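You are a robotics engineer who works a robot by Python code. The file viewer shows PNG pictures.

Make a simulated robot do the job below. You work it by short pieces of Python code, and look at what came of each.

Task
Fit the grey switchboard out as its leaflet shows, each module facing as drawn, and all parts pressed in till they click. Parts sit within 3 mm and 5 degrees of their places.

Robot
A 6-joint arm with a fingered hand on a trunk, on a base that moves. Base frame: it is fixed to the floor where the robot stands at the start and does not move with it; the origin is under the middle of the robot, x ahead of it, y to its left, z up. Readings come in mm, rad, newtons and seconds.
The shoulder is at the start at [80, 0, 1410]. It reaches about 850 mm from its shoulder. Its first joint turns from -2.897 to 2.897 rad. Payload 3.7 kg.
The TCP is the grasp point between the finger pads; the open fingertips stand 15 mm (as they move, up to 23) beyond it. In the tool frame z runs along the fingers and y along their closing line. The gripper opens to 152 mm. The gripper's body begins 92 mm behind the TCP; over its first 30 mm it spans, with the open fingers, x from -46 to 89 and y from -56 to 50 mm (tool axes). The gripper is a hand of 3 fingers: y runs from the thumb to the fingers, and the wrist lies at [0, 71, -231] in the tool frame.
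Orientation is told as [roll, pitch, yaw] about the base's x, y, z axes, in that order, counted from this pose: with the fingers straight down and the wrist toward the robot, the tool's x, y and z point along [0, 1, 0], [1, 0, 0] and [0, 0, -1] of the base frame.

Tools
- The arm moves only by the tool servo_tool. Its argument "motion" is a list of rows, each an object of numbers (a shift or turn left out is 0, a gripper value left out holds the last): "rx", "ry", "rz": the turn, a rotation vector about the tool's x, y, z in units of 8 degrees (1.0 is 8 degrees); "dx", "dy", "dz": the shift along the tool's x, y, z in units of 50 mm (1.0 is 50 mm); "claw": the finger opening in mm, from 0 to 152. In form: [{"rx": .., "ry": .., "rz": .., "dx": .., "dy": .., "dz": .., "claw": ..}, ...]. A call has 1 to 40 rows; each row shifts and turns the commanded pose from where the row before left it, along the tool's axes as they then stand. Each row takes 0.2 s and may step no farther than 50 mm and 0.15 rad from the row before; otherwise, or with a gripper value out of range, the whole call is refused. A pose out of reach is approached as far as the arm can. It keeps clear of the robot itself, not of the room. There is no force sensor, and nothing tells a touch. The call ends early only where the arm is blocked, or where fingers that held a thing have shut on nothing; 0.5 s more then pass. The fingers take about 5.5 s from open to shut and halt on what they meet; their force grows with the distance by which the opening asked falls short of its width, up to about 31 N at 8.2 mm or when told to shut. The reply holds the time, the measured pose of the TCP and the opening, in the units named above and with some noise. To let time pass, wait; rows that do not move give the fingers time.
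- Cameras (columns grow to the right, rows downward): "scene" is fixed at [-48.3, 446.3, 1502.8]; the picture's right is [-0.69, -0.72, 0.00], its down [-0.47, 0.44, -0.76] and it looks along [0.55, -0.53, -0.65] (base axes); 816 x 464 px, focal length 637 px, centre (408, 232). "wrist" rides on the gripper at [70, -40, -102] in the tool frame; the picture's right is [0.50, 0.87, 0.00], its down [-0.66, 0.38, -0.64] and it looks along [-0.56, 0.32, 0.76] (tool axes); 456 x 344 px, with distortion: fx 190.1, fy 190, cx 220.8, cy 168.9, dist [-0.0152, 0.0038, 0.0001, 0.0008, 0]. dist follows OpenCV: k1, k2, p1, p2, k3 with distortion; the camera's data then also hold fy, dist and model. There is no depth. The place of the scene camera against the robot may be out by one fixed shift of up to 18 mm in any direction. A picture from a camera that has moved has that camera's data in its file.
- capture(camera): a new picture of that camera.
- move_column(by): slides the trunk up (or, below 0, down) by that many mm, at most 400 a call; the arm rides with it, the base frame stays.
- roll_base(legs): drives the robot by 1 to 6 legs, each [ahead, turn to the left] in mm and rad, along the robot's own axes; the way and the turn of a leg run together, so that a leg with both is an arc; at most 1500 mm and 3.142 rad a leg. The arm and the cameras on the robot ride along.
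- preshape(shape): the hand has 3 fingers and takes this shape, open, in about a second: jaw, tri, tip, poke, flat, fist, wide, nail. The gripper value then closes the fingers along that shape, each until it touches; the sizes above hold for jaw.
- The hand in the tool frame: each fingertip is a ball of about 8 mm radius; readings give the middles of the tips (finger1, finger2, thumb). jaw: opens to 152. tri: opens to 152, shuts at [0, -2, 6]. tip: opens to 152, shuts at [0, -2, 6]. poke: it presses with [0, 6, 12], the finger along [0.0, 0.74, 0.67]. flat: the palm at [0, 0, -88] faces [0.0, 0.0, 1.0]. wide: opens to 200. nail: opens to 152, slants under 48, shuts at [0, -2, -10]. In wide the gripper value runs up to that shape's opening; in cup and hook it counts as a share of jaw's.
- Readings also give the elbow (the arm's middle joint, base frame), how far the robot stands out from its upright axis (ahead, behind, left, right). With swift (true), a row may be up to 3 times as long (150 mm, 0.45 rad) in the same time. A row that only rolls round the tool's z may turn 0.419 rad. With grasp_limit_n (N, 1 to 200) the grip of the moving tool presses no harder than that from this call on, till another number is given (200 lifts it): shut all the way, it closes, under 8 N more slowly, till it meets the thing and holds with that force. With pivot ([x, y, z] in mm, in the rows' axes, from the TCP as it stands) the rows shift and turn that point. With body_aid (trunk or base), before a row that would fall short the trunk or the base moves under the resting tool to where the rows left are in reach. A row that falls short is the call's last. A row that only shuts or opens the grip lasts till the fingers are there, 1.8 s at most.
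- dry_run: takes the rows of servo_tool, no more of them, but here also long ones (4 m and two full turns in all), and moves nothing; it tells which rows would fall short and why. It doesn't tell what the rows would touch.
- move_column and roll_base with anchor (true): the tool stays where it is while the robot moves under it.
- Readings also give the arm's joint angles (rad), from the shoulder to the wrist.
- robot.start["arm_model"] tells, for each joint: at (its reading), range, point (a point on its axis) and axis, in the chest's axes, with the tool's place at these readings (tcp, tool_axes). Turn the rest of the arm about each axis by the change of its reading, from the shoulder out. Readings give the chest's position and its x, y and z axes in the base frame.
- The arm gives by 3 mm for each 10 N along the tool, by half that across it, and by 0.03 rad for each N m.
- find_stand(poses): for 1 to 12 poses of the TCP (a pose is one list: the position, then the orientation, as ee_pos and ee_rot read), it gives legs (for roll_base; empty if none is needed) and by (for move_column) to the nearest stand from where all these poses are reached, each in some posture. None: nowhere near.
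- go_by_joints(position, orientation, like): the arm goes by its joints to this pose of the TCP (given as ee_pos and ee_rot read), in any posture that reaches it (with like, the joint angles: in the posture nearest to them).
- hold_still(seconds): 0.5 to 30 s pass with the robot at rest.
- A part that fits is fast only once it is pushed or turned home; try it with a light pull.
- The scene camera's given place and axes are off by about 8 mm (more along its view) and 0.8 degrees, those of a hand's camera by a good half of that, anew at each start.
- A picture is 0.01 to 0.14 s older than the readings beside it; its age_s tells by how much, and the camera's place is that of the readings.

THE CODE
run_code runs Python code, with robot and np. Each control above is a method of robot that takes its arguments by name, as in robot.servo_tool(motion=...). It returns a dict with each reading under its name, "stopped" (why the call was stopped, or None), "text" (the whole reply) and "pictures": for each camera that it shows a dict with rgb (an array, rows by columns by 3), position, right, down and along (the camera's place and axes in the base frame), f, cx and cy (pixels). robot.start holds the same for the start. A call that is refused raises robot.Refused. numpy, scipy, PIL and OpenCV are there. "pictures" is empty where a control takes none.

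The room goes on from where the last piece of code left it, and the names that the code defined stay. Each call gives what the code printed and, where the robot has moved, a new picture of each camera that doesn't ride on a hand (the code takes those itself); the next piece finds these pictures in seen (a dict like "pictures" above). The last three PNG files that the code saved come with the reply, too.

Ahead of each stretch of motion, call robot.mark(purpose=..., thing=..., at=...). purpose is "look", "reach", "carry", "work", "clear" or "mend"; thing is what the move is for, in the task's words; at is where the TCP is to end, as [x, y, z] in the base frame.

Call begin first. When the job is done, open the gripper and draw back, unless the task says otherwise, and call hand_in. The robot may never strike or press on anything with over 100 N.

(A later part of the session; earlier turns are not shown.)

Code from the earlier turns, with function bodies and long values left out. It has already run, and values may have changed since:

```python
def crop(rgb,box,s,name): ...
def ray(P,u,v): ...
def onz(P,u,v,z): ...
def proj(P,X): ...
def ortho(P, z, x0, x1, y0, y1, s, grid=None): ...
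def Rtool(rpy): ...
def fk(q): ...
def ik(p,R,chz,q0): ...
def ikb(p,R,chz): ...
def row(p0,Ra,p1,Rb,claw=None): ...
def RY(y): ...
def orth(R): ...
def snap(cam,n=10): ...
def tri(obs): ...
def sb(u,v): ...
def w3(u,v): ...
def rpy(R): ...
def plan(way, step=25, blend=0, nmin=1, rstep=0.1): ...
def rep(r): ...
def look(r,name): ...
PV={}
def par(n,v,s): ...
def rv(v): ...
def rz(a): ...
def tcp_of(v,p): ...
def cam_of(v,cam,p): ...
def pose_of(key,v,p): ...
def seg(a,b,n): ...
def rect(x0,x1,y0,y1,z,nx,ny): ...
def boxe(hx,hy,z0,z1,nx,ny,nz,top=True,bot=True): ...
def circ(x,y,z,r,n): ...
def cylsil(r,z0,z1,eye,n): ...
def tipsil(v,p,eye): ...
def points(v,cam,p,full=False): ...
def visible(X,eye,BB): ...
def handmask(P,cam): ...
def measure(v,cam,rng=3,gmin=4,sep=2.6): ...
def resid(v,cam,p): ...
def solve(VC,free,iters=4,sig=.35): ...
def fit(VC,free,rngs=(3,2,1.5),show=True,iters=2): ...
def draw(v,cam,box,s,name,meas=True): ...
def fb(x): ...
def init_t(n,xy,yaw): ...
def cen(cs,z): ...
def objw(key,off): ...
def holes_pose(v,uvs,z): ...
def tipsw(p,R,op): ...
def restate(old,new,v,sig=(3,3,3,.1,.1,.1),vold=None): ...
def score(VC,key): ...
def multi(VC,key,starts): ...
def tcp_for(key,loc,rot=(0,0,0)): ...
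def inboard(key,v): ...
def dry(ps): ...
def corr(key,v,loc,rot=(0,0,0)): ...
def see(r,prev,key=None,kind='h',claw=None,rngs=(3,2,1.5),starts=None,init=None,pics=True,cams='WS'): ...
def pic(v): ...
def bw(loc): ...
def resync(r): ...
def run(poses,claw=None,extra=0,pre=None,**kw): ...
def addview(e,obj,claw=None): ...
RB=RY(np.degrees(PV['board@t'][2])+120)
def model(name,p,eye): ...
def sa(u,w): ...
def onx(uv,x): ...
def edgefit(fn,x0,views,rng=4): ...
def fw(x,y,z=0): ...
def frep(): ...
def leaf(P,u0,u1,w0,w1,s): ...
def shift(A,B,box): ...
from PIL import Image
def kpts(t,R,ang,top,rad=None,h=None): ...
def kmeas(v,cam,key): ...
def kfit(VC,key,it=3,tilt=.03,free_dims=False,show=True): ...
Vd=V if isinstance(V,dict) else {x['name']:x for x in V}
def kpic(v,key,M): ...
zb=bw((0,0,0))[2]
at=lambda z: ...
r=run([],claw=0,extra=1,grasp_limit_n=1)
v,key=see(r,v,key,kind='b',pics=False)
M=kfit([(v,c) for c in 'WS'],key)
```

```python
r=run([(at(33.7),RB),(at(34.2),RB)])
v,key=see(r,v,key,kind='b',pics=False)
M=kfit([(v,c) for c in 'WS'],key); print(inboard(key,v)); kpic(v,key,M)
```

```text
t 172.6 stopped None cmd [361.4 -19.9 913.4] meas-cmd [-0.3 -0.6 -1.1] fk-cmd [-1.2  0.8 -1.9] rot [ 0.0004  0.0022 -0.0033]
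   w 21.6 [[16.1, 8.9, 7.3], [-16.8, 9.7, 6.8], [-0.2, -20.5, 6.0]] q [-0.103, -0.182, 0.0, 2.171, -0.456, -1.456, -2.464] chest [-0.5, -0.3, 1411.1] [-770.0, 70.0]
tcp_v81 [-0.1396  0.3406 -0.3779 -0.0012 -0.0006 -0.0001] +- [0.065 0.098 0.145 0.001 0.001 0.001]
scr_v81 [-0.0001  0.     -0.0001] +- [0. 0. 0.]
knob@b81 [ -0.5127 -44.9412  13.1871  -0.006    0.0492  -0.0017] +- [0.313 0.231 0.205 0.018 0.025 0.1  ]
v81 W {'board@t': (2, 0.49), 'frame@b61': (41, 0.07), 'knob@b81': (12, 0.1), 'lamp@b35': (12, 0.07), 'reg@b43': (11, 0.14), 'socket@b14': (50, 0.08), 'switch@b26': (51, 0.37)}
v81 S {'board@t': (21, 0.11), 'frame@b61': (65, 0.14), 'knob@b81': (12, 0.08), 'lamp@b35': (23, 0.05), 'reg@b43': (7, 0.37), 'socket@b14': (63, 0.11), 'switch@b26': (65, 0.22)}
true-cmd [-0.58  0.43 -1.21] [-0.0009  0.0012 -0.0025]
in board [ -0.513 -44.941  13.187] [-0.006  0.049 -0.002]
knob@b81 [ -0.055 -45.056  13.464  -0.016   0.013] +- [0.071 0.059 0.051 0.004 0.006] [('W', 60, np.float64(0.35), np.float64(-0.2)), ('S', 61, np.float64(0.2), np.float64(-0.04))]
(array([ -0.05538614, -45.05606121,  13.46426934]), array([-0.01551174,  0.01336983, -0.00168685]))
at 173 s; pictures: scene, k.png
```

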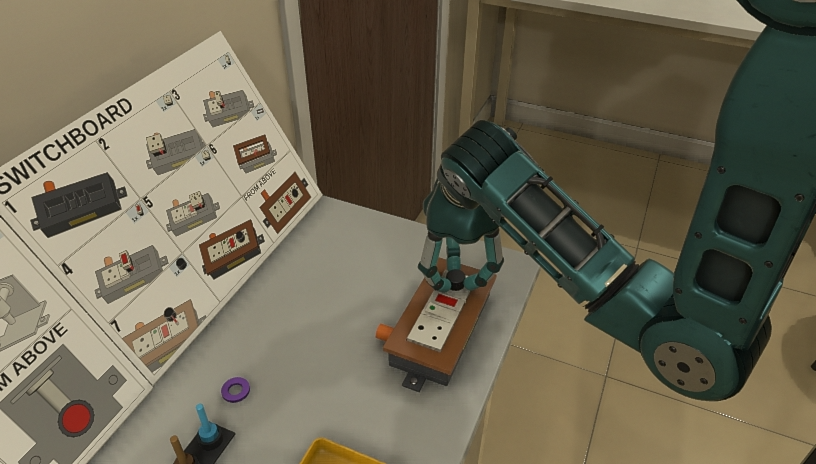

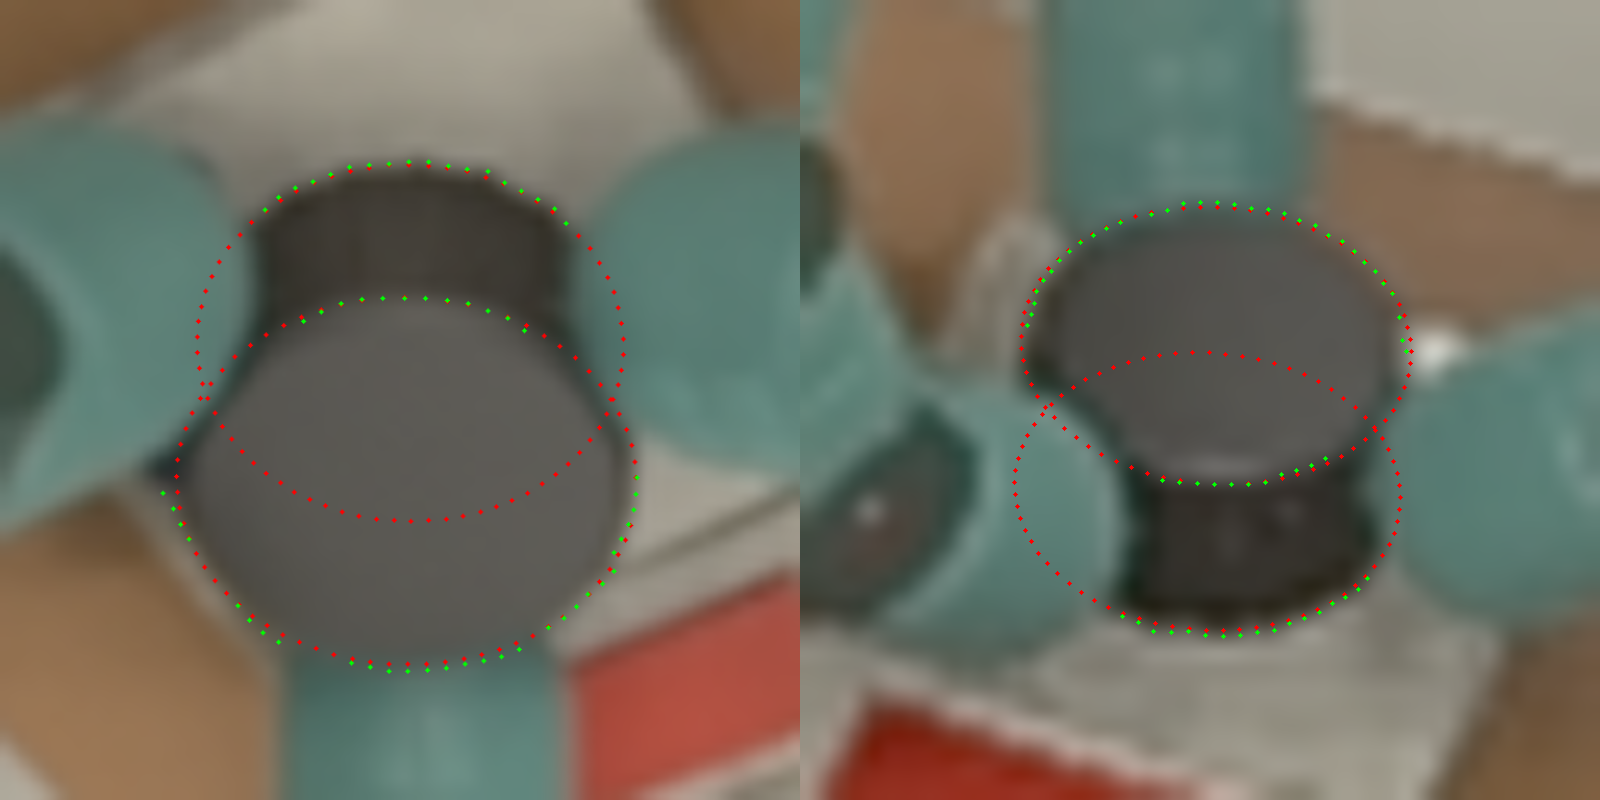

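```python
r=robot.hold_still(seconds=0.5); rep(r)
v,key=see(r,v,key,kind='b',pics=False)
M=kfit([(v,c) for c in 'WS'],key); print(inboard(key,v)); kpic(v,key,M)
```

```text
t 173.1 stopped None cmd [361.4 -19.9 913.4] meas-cmd [-0.2 -0.6 -1.1] fk-cmd [-1.2  0.8 -1.9] rot [ 0.0004  0.0022 -0.0033]
   w 21.6 [[16.1, 10.0, 6.8], [-16.8, 9.7, 6.8], [-0.4, -20.1, 6.1]] q [-0.103, -0.182, 0.0, 2.171, -0.456, -1.456, -2.464] chest [-0.5, -0.3, 1411.1] [-770.0, 70.0]
tcp_v82 [-0.1339  0.3286 -0.3828 -0.0013 -0.0006 -0.0002] +- [0.065 0.099 0.146 0.001 0.001 0.001]
scr_v82 [-0.0001  0.     -0.0001] +- [0. 0. 0.]
knob@b82 [ -0.538  -44.9696  13.2254  -0.0072   0.0475  -0.0025] +- [0.317 0.236 0.211 0.018 0.025 0.1  ]
v82 W {'board@t': (2, 0.52), 'frame@b61': (41, 0.06), 'knob@b82': (12, 0.11), 'lamp@b35': (12, 0.07), 'reg@b43': (11, 0.12), 'socket@b14': (50, 0.09), 'switch@b26': (50, 0.34)}
v82 S {'board@t': (21, 0.12), 'frame@b61': (65, 0.13), 'knob@b82': (12, 0.11), 'lamp@b35': (23, 0.06), 'reg@b43': (7, 0.38), 'socket@b14': (63, 0.1), 'switch@b26': (66, 0.22)}
true-cmd [-0.55  0.41 -1.21] [-0.0009  0.0013 -0.0026]
in board [ -0.538 -44.97   13.225] [-0.007  0.047 -0.002]
knob@b82 [ -0.081 -45.074  13.465  -0.017   0.014] +- [0.073 0.06  0.053 0.004 0.006] [('W', 59, np.float64(0.35), np.float64(-0.19)), ('S', 62, np.float64(0.2), np.float64(-0.05))]
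(array([ -0.08072185, -45.07394447,  13.46504127]), array([-0.01654423,  0.01447889, -0.00249801]))
at 173 s; pictures: scene, k.png
```

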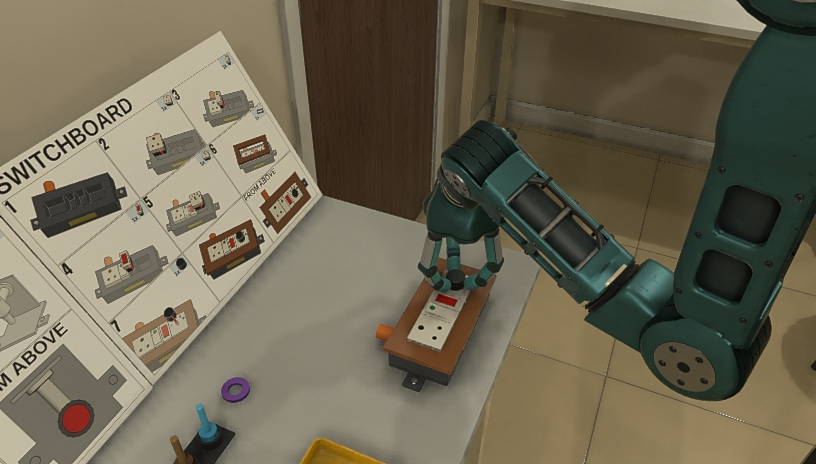

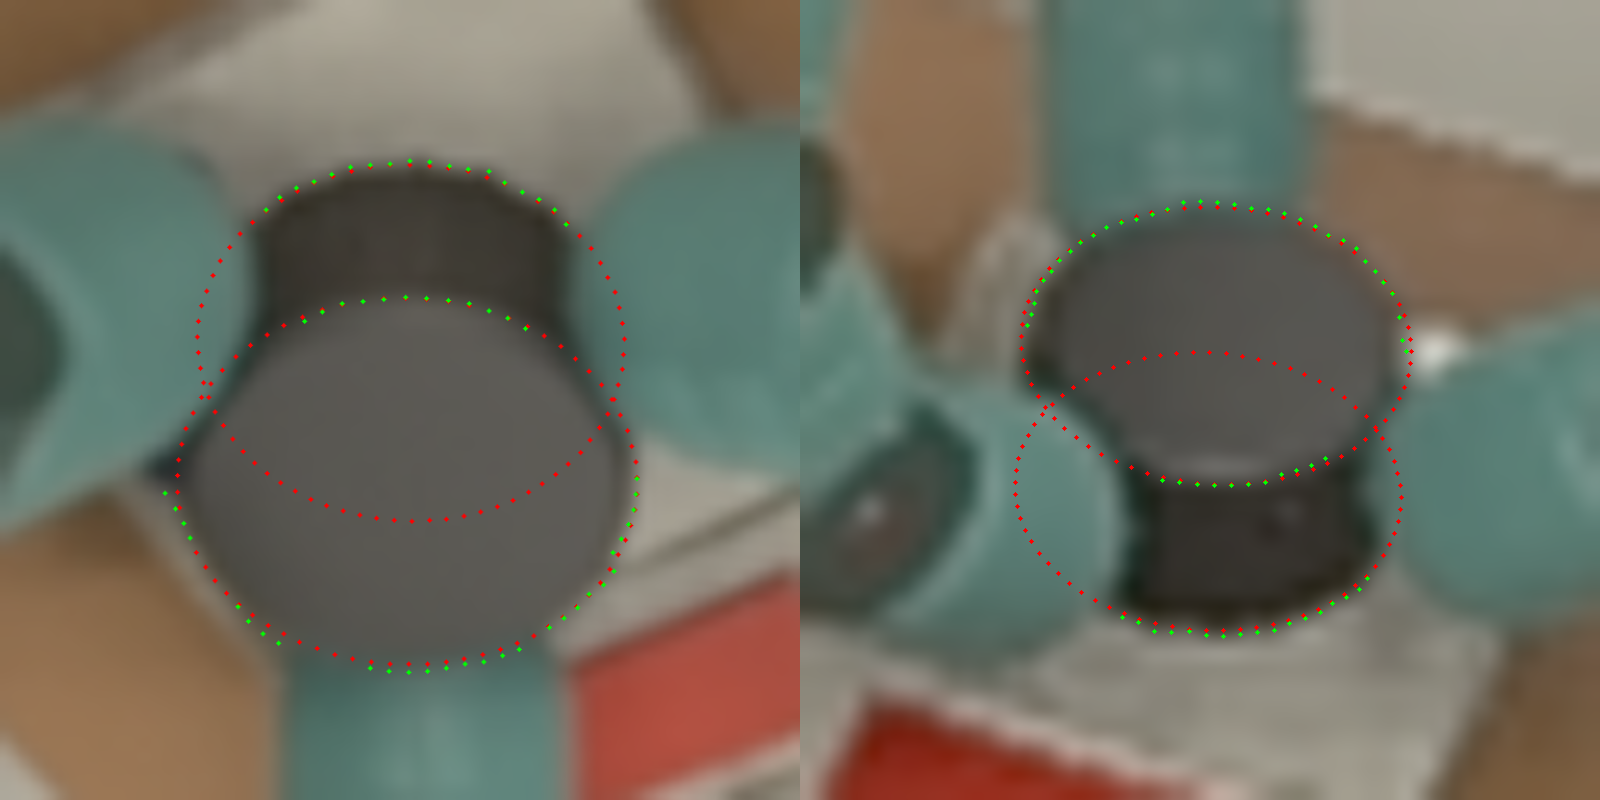

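```python
r=run([(at(34.8),RB),(at(35.4),RB)],extra=1)
v,key=see(r,v,key,kind='b',pics=False)
M=kfit([(v,c) for c in 'WS'],key); print(inboard(key,v), tcp_of(v,PV)[0][2]-zb); kpic(v,key,M)
```

```text
t 174.0 stopped None cmd [361.4 -19.9 914.6] meas-cmd [-0.7  0.8 -1.5] fk-cmd [-0.4  0.3 -1.4] rot [ 0.      0.005  -0.0033]
   w 21.6 [[17.0, 9.7, 7.1], [-16.8, 9.7, 6.8], [-1.0, -21.4, 5.7]] q [-0.101, -0.18, 0.0, 2.175, -0.456, -1.459, -2.466] chest [-0.3, -0.3, 1411.0] [-770.0, 70.0]
tcp_v83 [-0.2185  0.1784 -0.7894 -0.0012 -0.0005  0.0003] +- [0.067 0.101 0.15  0.001 0.001 0.001]
scr_v83 [-0.0001  0.     -0.0001] +- [0. 0. 0.]
knob@b83 [ -0.3549 -44.986   13.2817  -0.0087   0.0398  -0.0024] +- [0.309 0.243 0.216 0.018 0.026 0.1  ]
v83 W {'board@t': (1, 0.49), 'frame@b61': (43, 0.06), 'knob@b83': (13, 0.15), 'lamp@b35': (12, 0.05), 'reg@b43': (10, 0.08), 'socket@b14': (50, 0.09), 'switch@b26': (52, 0.33)}
v83 S {'board@t': (21, 0.1), 'frame@b61': (65, 0.13), 'knob@b83': (12, 0.11), 'lamp@b35': (23, 0.04), 'reg@b43': (7, 0.44), 'socket@b14': (63, 0.1), 'switch@b26': (64, 0.22)}
true-cmd [-0.53  0.45 -1.59] [-0.001   0.0015 -0.0026]
in board [ -0.355 -44.986  13.282] [-0.009  0.04  -0.002]
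knob@b83 [ -0.069 -45.089  13.52   -0.018   0.017] +- [0.066 0.059 0.054 0.004 0.005] [('W', 62, np.float64(0.31), np.float64(-0.16)), ('S', 62, np.float64(0.22), np.float64(-0.05))]
(array([ -0.06887653, -45.08885631,  13.52029905]), array([-0.01772382,  0.01652411, -0.00241705])) 33.80576077853232
at 174 s; pictures: scene, k.png
```

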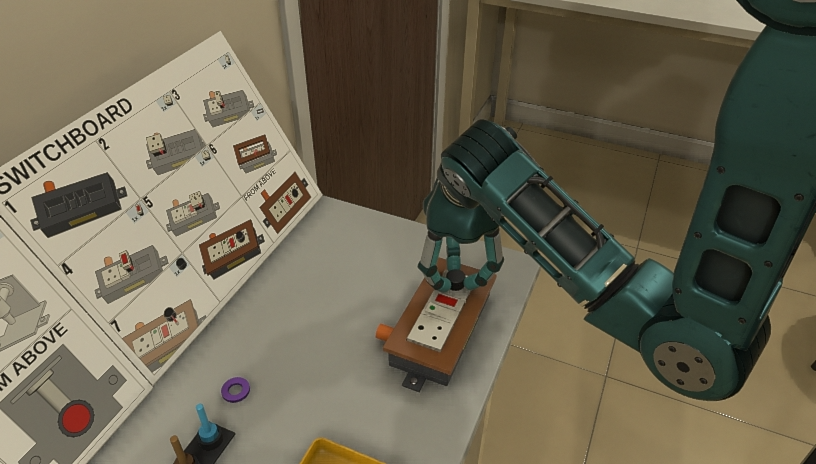

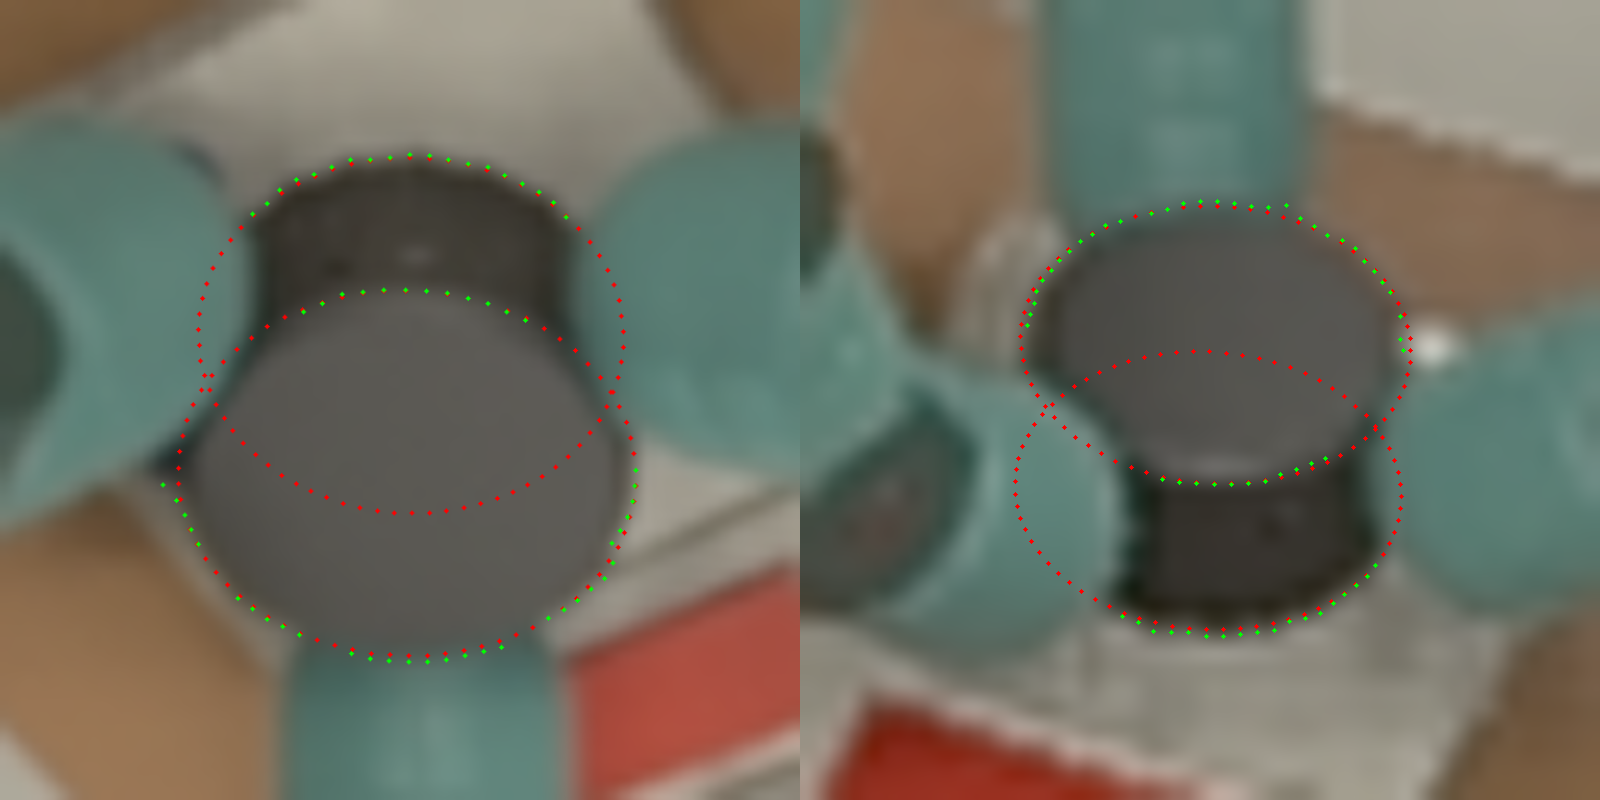

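```python
end=at(185)+np.array([0,0,0.])
ps=plan([(end,RB)],step=25)
if dry(ps):
    robot.mark(purpose='clear',thing='black knob',at=end.tolist())
    r=run([],claw=36,extra=3)
    if r['width']>31:
        r=run(ps,claw=85)
        v,key=see(r,v,key,kind='b',pics=False)
        rs=snap('scene'); rw=snap('wrist')
        Image.fromarray(rs['rgb']).resize((1632,928),Image.LANCZOS).save('s.png')
        Image.fromarray(rw['rgb']).resize((1368,1032),Image.LANCZOS).save('w.png')
```

```text
would fall short: row 7 (row 7: joint 3, 5 at its end (1 is at the shoulder); short by 11.0 mm and 0.0 rad; the last pose is in reach with the trunk moved by 50.0 mm; with body_aid the robot looks for a place from which the rows are in reach)
at 174 s; pictures: scene
```

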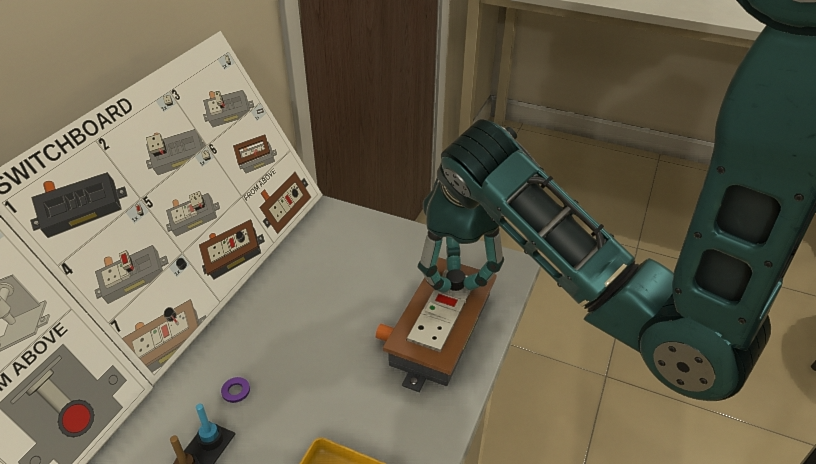

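```python
for zt_ in (160,150,140):
    end=at(zt_); ps=plan([(end,RB)],step=22)
    if dry(ps): break
else: ps=None
print(zt_)
if ps:
    robot.mark(purpose='clear',thing='black knob',at=end.tolist())
    r=run([],claw=36,extra=3)
    if r['width']>31:
        r=run(ps,claw=80)
        v,key=see(r,v,key,kind='b',pics=False)
        rs=snap('scene'); rw=snap('wrist')
        Image.fromarray(rs['rgb']).resize((1632,928),Image.LANCZOS).save('s.png')
        Image.fromarray(rw['rgb']).resize((1368,1032),Image.LANCZOS).save('w.png')
```

```text
every row is in reach
160
t 175.6 stopped None cmd [361.4 -19.9 914.6] meas-cmd [-0.   0.9 -0.1] fk-cmd [-0.9  0.1 -1.2] rot [ 0.0004  0.0022 -0.0033]
   w 37.9 [[22.6, 12.7, 6.1], [-22.2, 12.3, 5.9], [0.4, -26.6, 5.9]] q [-0.101, -0.18, 0.0, 2.176, -0.456, -1.461, -2.468] chest [-0.5, -0.3, 1411.1] [-770.0, 70.0]
t 177.4 stopped None cmd [ 361.4  -19.9 1039.2] meas-cmd [ 1.7 -0.5 -1. ] fk-cmd [ 0.6 -0.2 -0.6] rot [ 0.0004  0.0022 -0.0033]
   w 80.2 [[42.5, 23.8, 6.6], [-41.1, 24.5, 6.7], [0.8, -47.6, 6.0]] q [-0.098, 0.052, 0.0, 2.501, -0.489, -1.957, -2.723] chest [-0.3, -0.3, 1411.1] [-770.0, 70.0]
tcp_v84 [ 0.3325 -0.0619 -0.1993  0.0005 -0.0001 -0.0005] +- [0.21  0.209 0.284 0.001 0.001 0.001]
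scr_v84 [-0.0001  0.     -0.    ] +- [0. 0. 0.]
knob@b84 [  0.1672 -45.0169  13.0931   0.0221  -0.0014  -0.0035] +- [0.304 0.226 0.216 0.018 0.028 0.1  ]
v84 W {'frame@b61': (67, 0.11), 'knob@b84': (12, 0.14), 'lamp@b35': (30, 0.14), 'reg@b43': (36, 0.16), 'socket@b14': (49, 0.22), 'switch@b26': (40, 0.49)}
v84 S {'board@t': (21, 0.11), 'frame@b61': (80, 0.14), 'knob@b84': (27, 0.13), 'lamp@b35': (23, 0.06), 'reg@b43': (38, 0.11), 'socket@b14': (63, 0.09), 'switch@b26': (72, 0.24)}
true-cmd [ 0.93 -0.25 -0.63] [ 0.0009  0.001  -0.0028]
in board [  0.167 -45.017  13.093] [ 0.022 -0.001 -0.004]
at 177 s; pictures: scene, s.png, w.png
```

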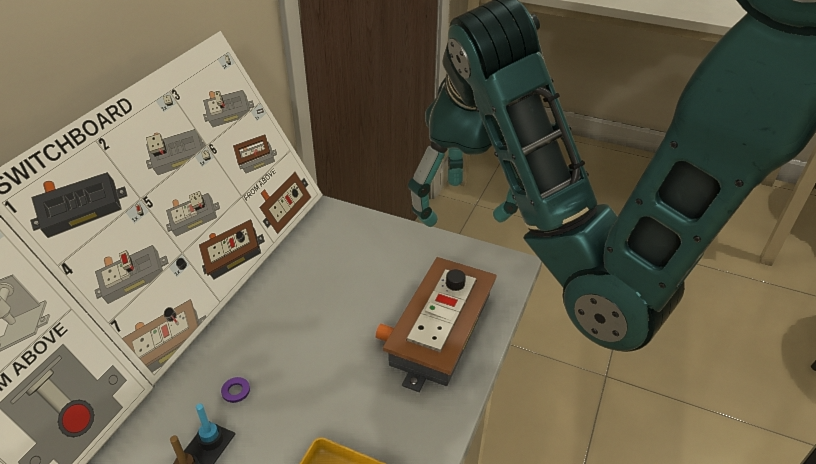

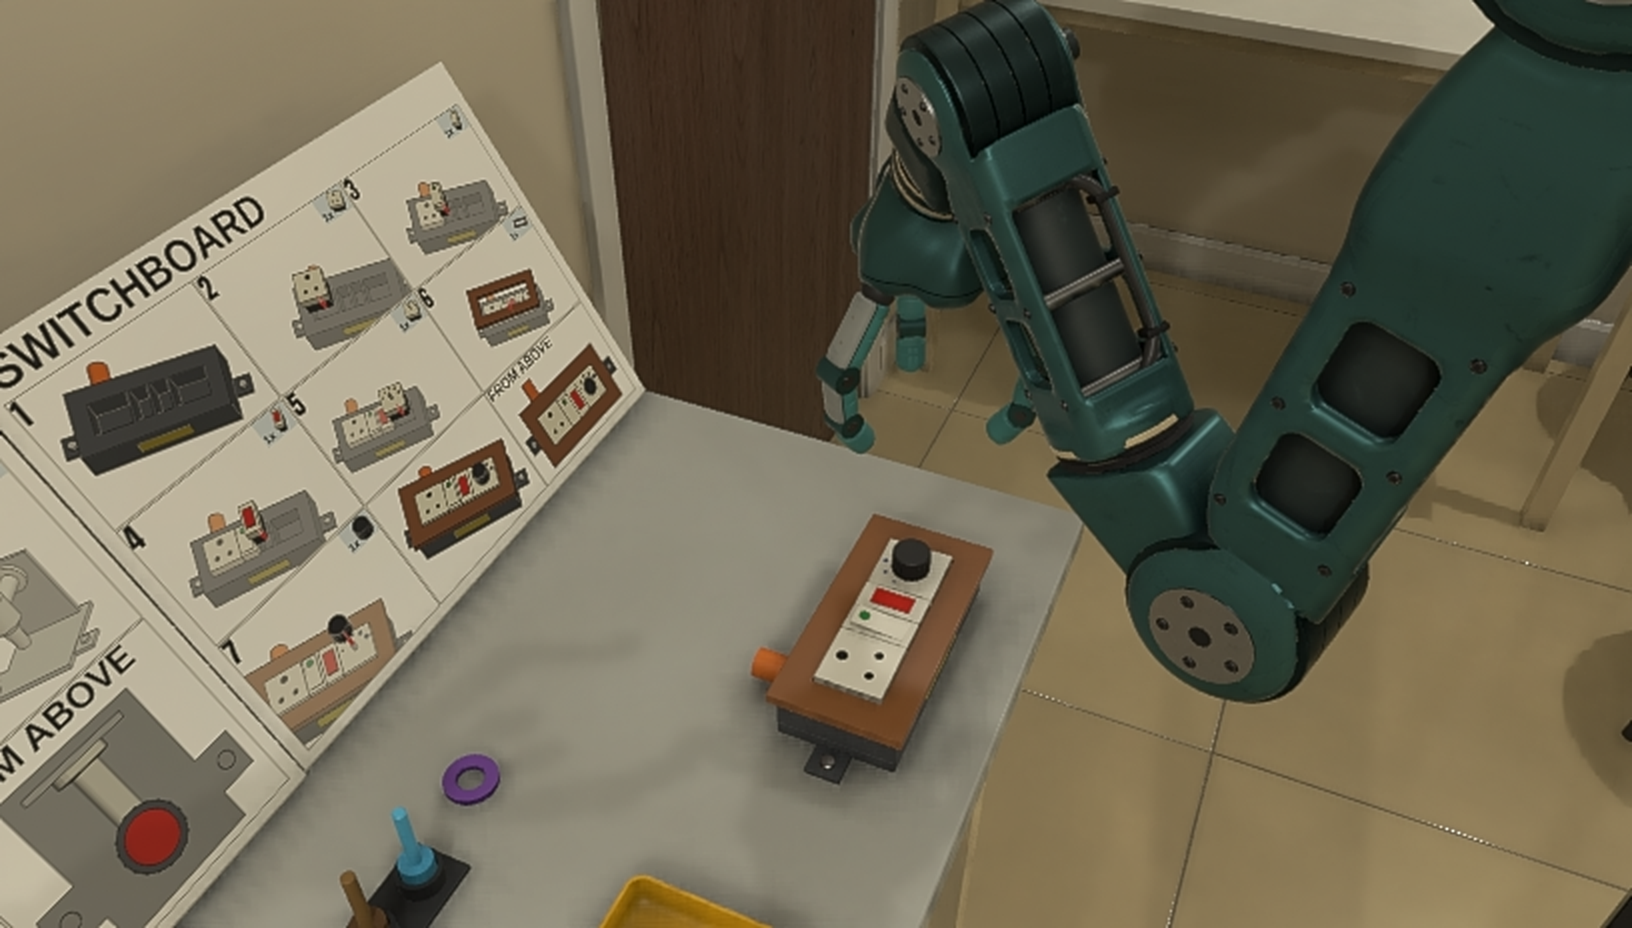

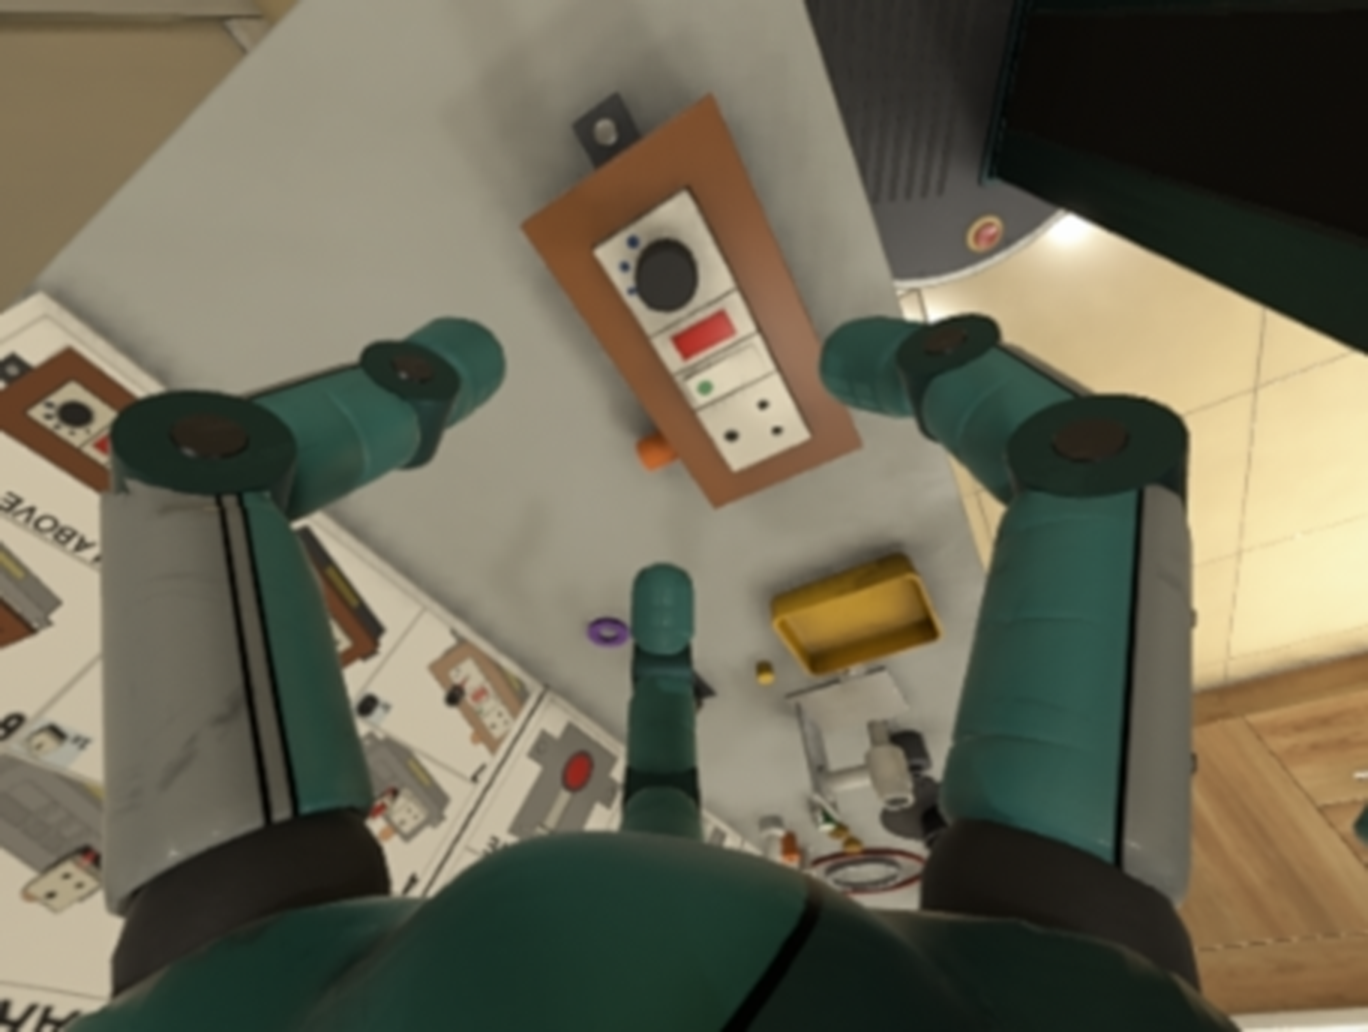

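```python
keys=[k for k in v['obj'] if '@b' in k]; old={k:PV[k].copy() for k in keys}
fit([(v,'W'),(v,'S')],keys,(2,1.5),show=False)
for k in keys: print(k,PV[k][:3].round(2),np.degrees(PV[k][3:]).round(1),'change',(PV[k][:3]-old[k][:3]).round(2))
a=Image.fromarray(rs['rgb']).crop((365,245,515,400)).resize((900,930),Image.LANCZOS)
b=Image.fromarray(rs['rgb']).crop((190,160,320,294)).resize((900,930),Image.LANCZOS)
Image.fromarray(np.hstack([np.array(a),np.array(b)])).save('f.png')
s0=robot.start['pictures']['scene']['rgb']
Image.fromarray(np.vstack([s0,Vd['v61']['S']['rgb'],rs['rgb']])).save('g.png')
```

```text
socket@b14 [ -0.05  45.03 -18.85] [ 0.  -0.   0.1] change [ 0.03  0.13 -0.11]
switch@b26 [ -0.18  11.24 -18.66] [0.  0.  0.1] change [-0.04  0.07  0.11]
lamp@b35 [  0.02 -11.01 -19.03] [ 0. -0.  0.] change [-0.05  0.31  0.17]
reg@b43 [  0.02 -45.22 -18.97] [-0.1 -0.   0.3] change [ 0.1  -0.17 -0.28]
frame@b61 [-0.05  0.1   1.42] [-0.2 -0.1 -0.2] change [-0.02 -0.    0.07]
knob@b84 [  0.16 -45.02  13.09] [ 1.3 -0.1 -0.3] change [-0. -0.  0.]
at 177 s; pictures: f.png, g.png
```

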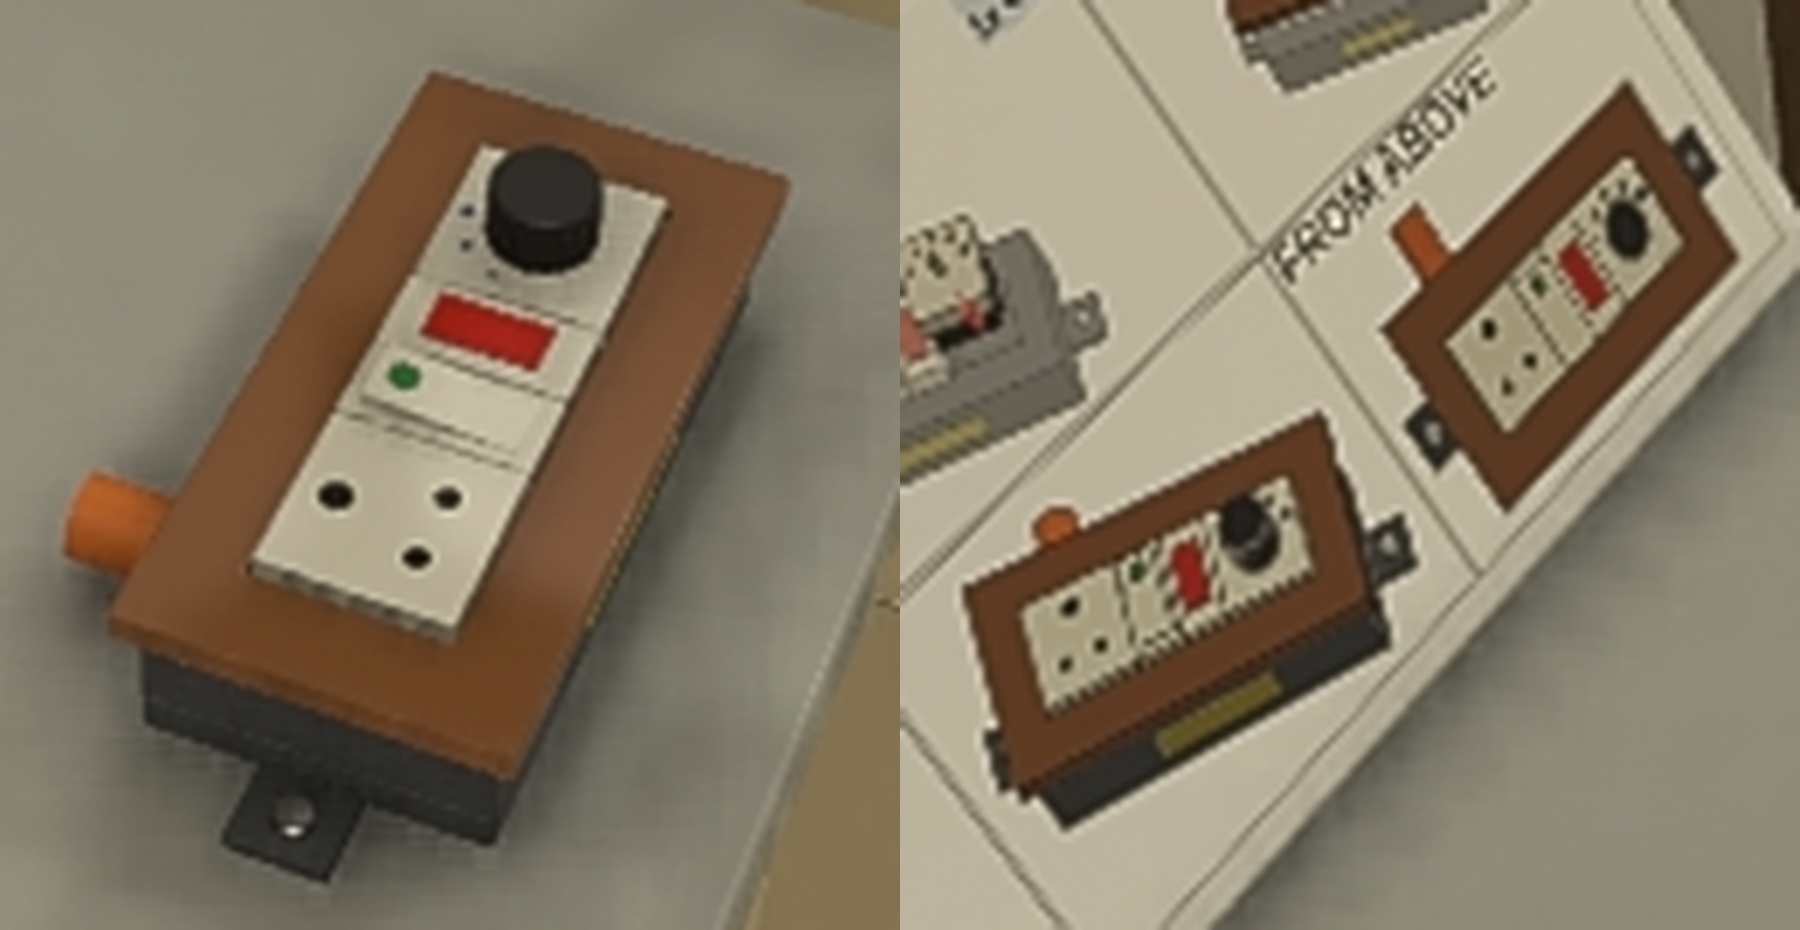

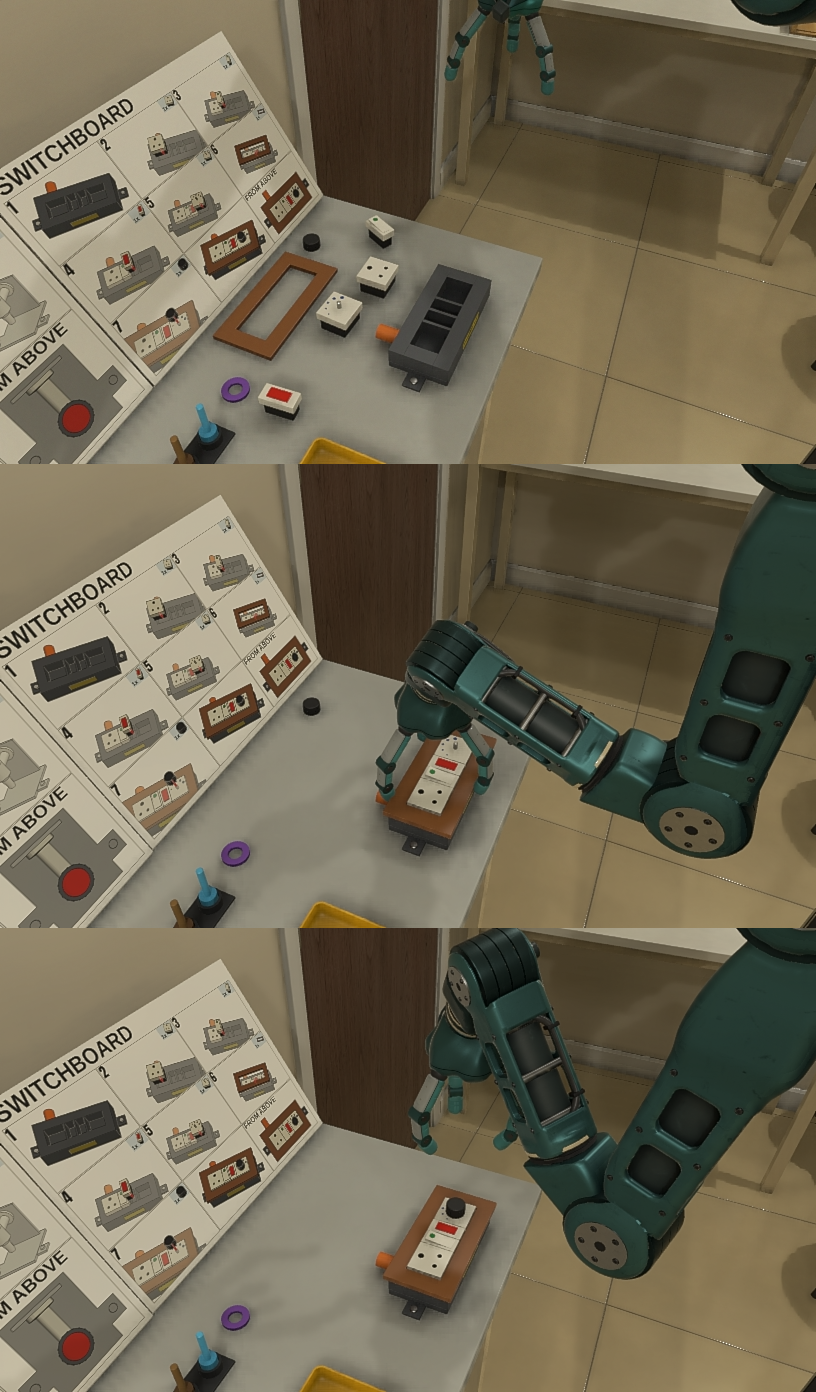

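Request:
hand_in()

```text
Handed in.
```

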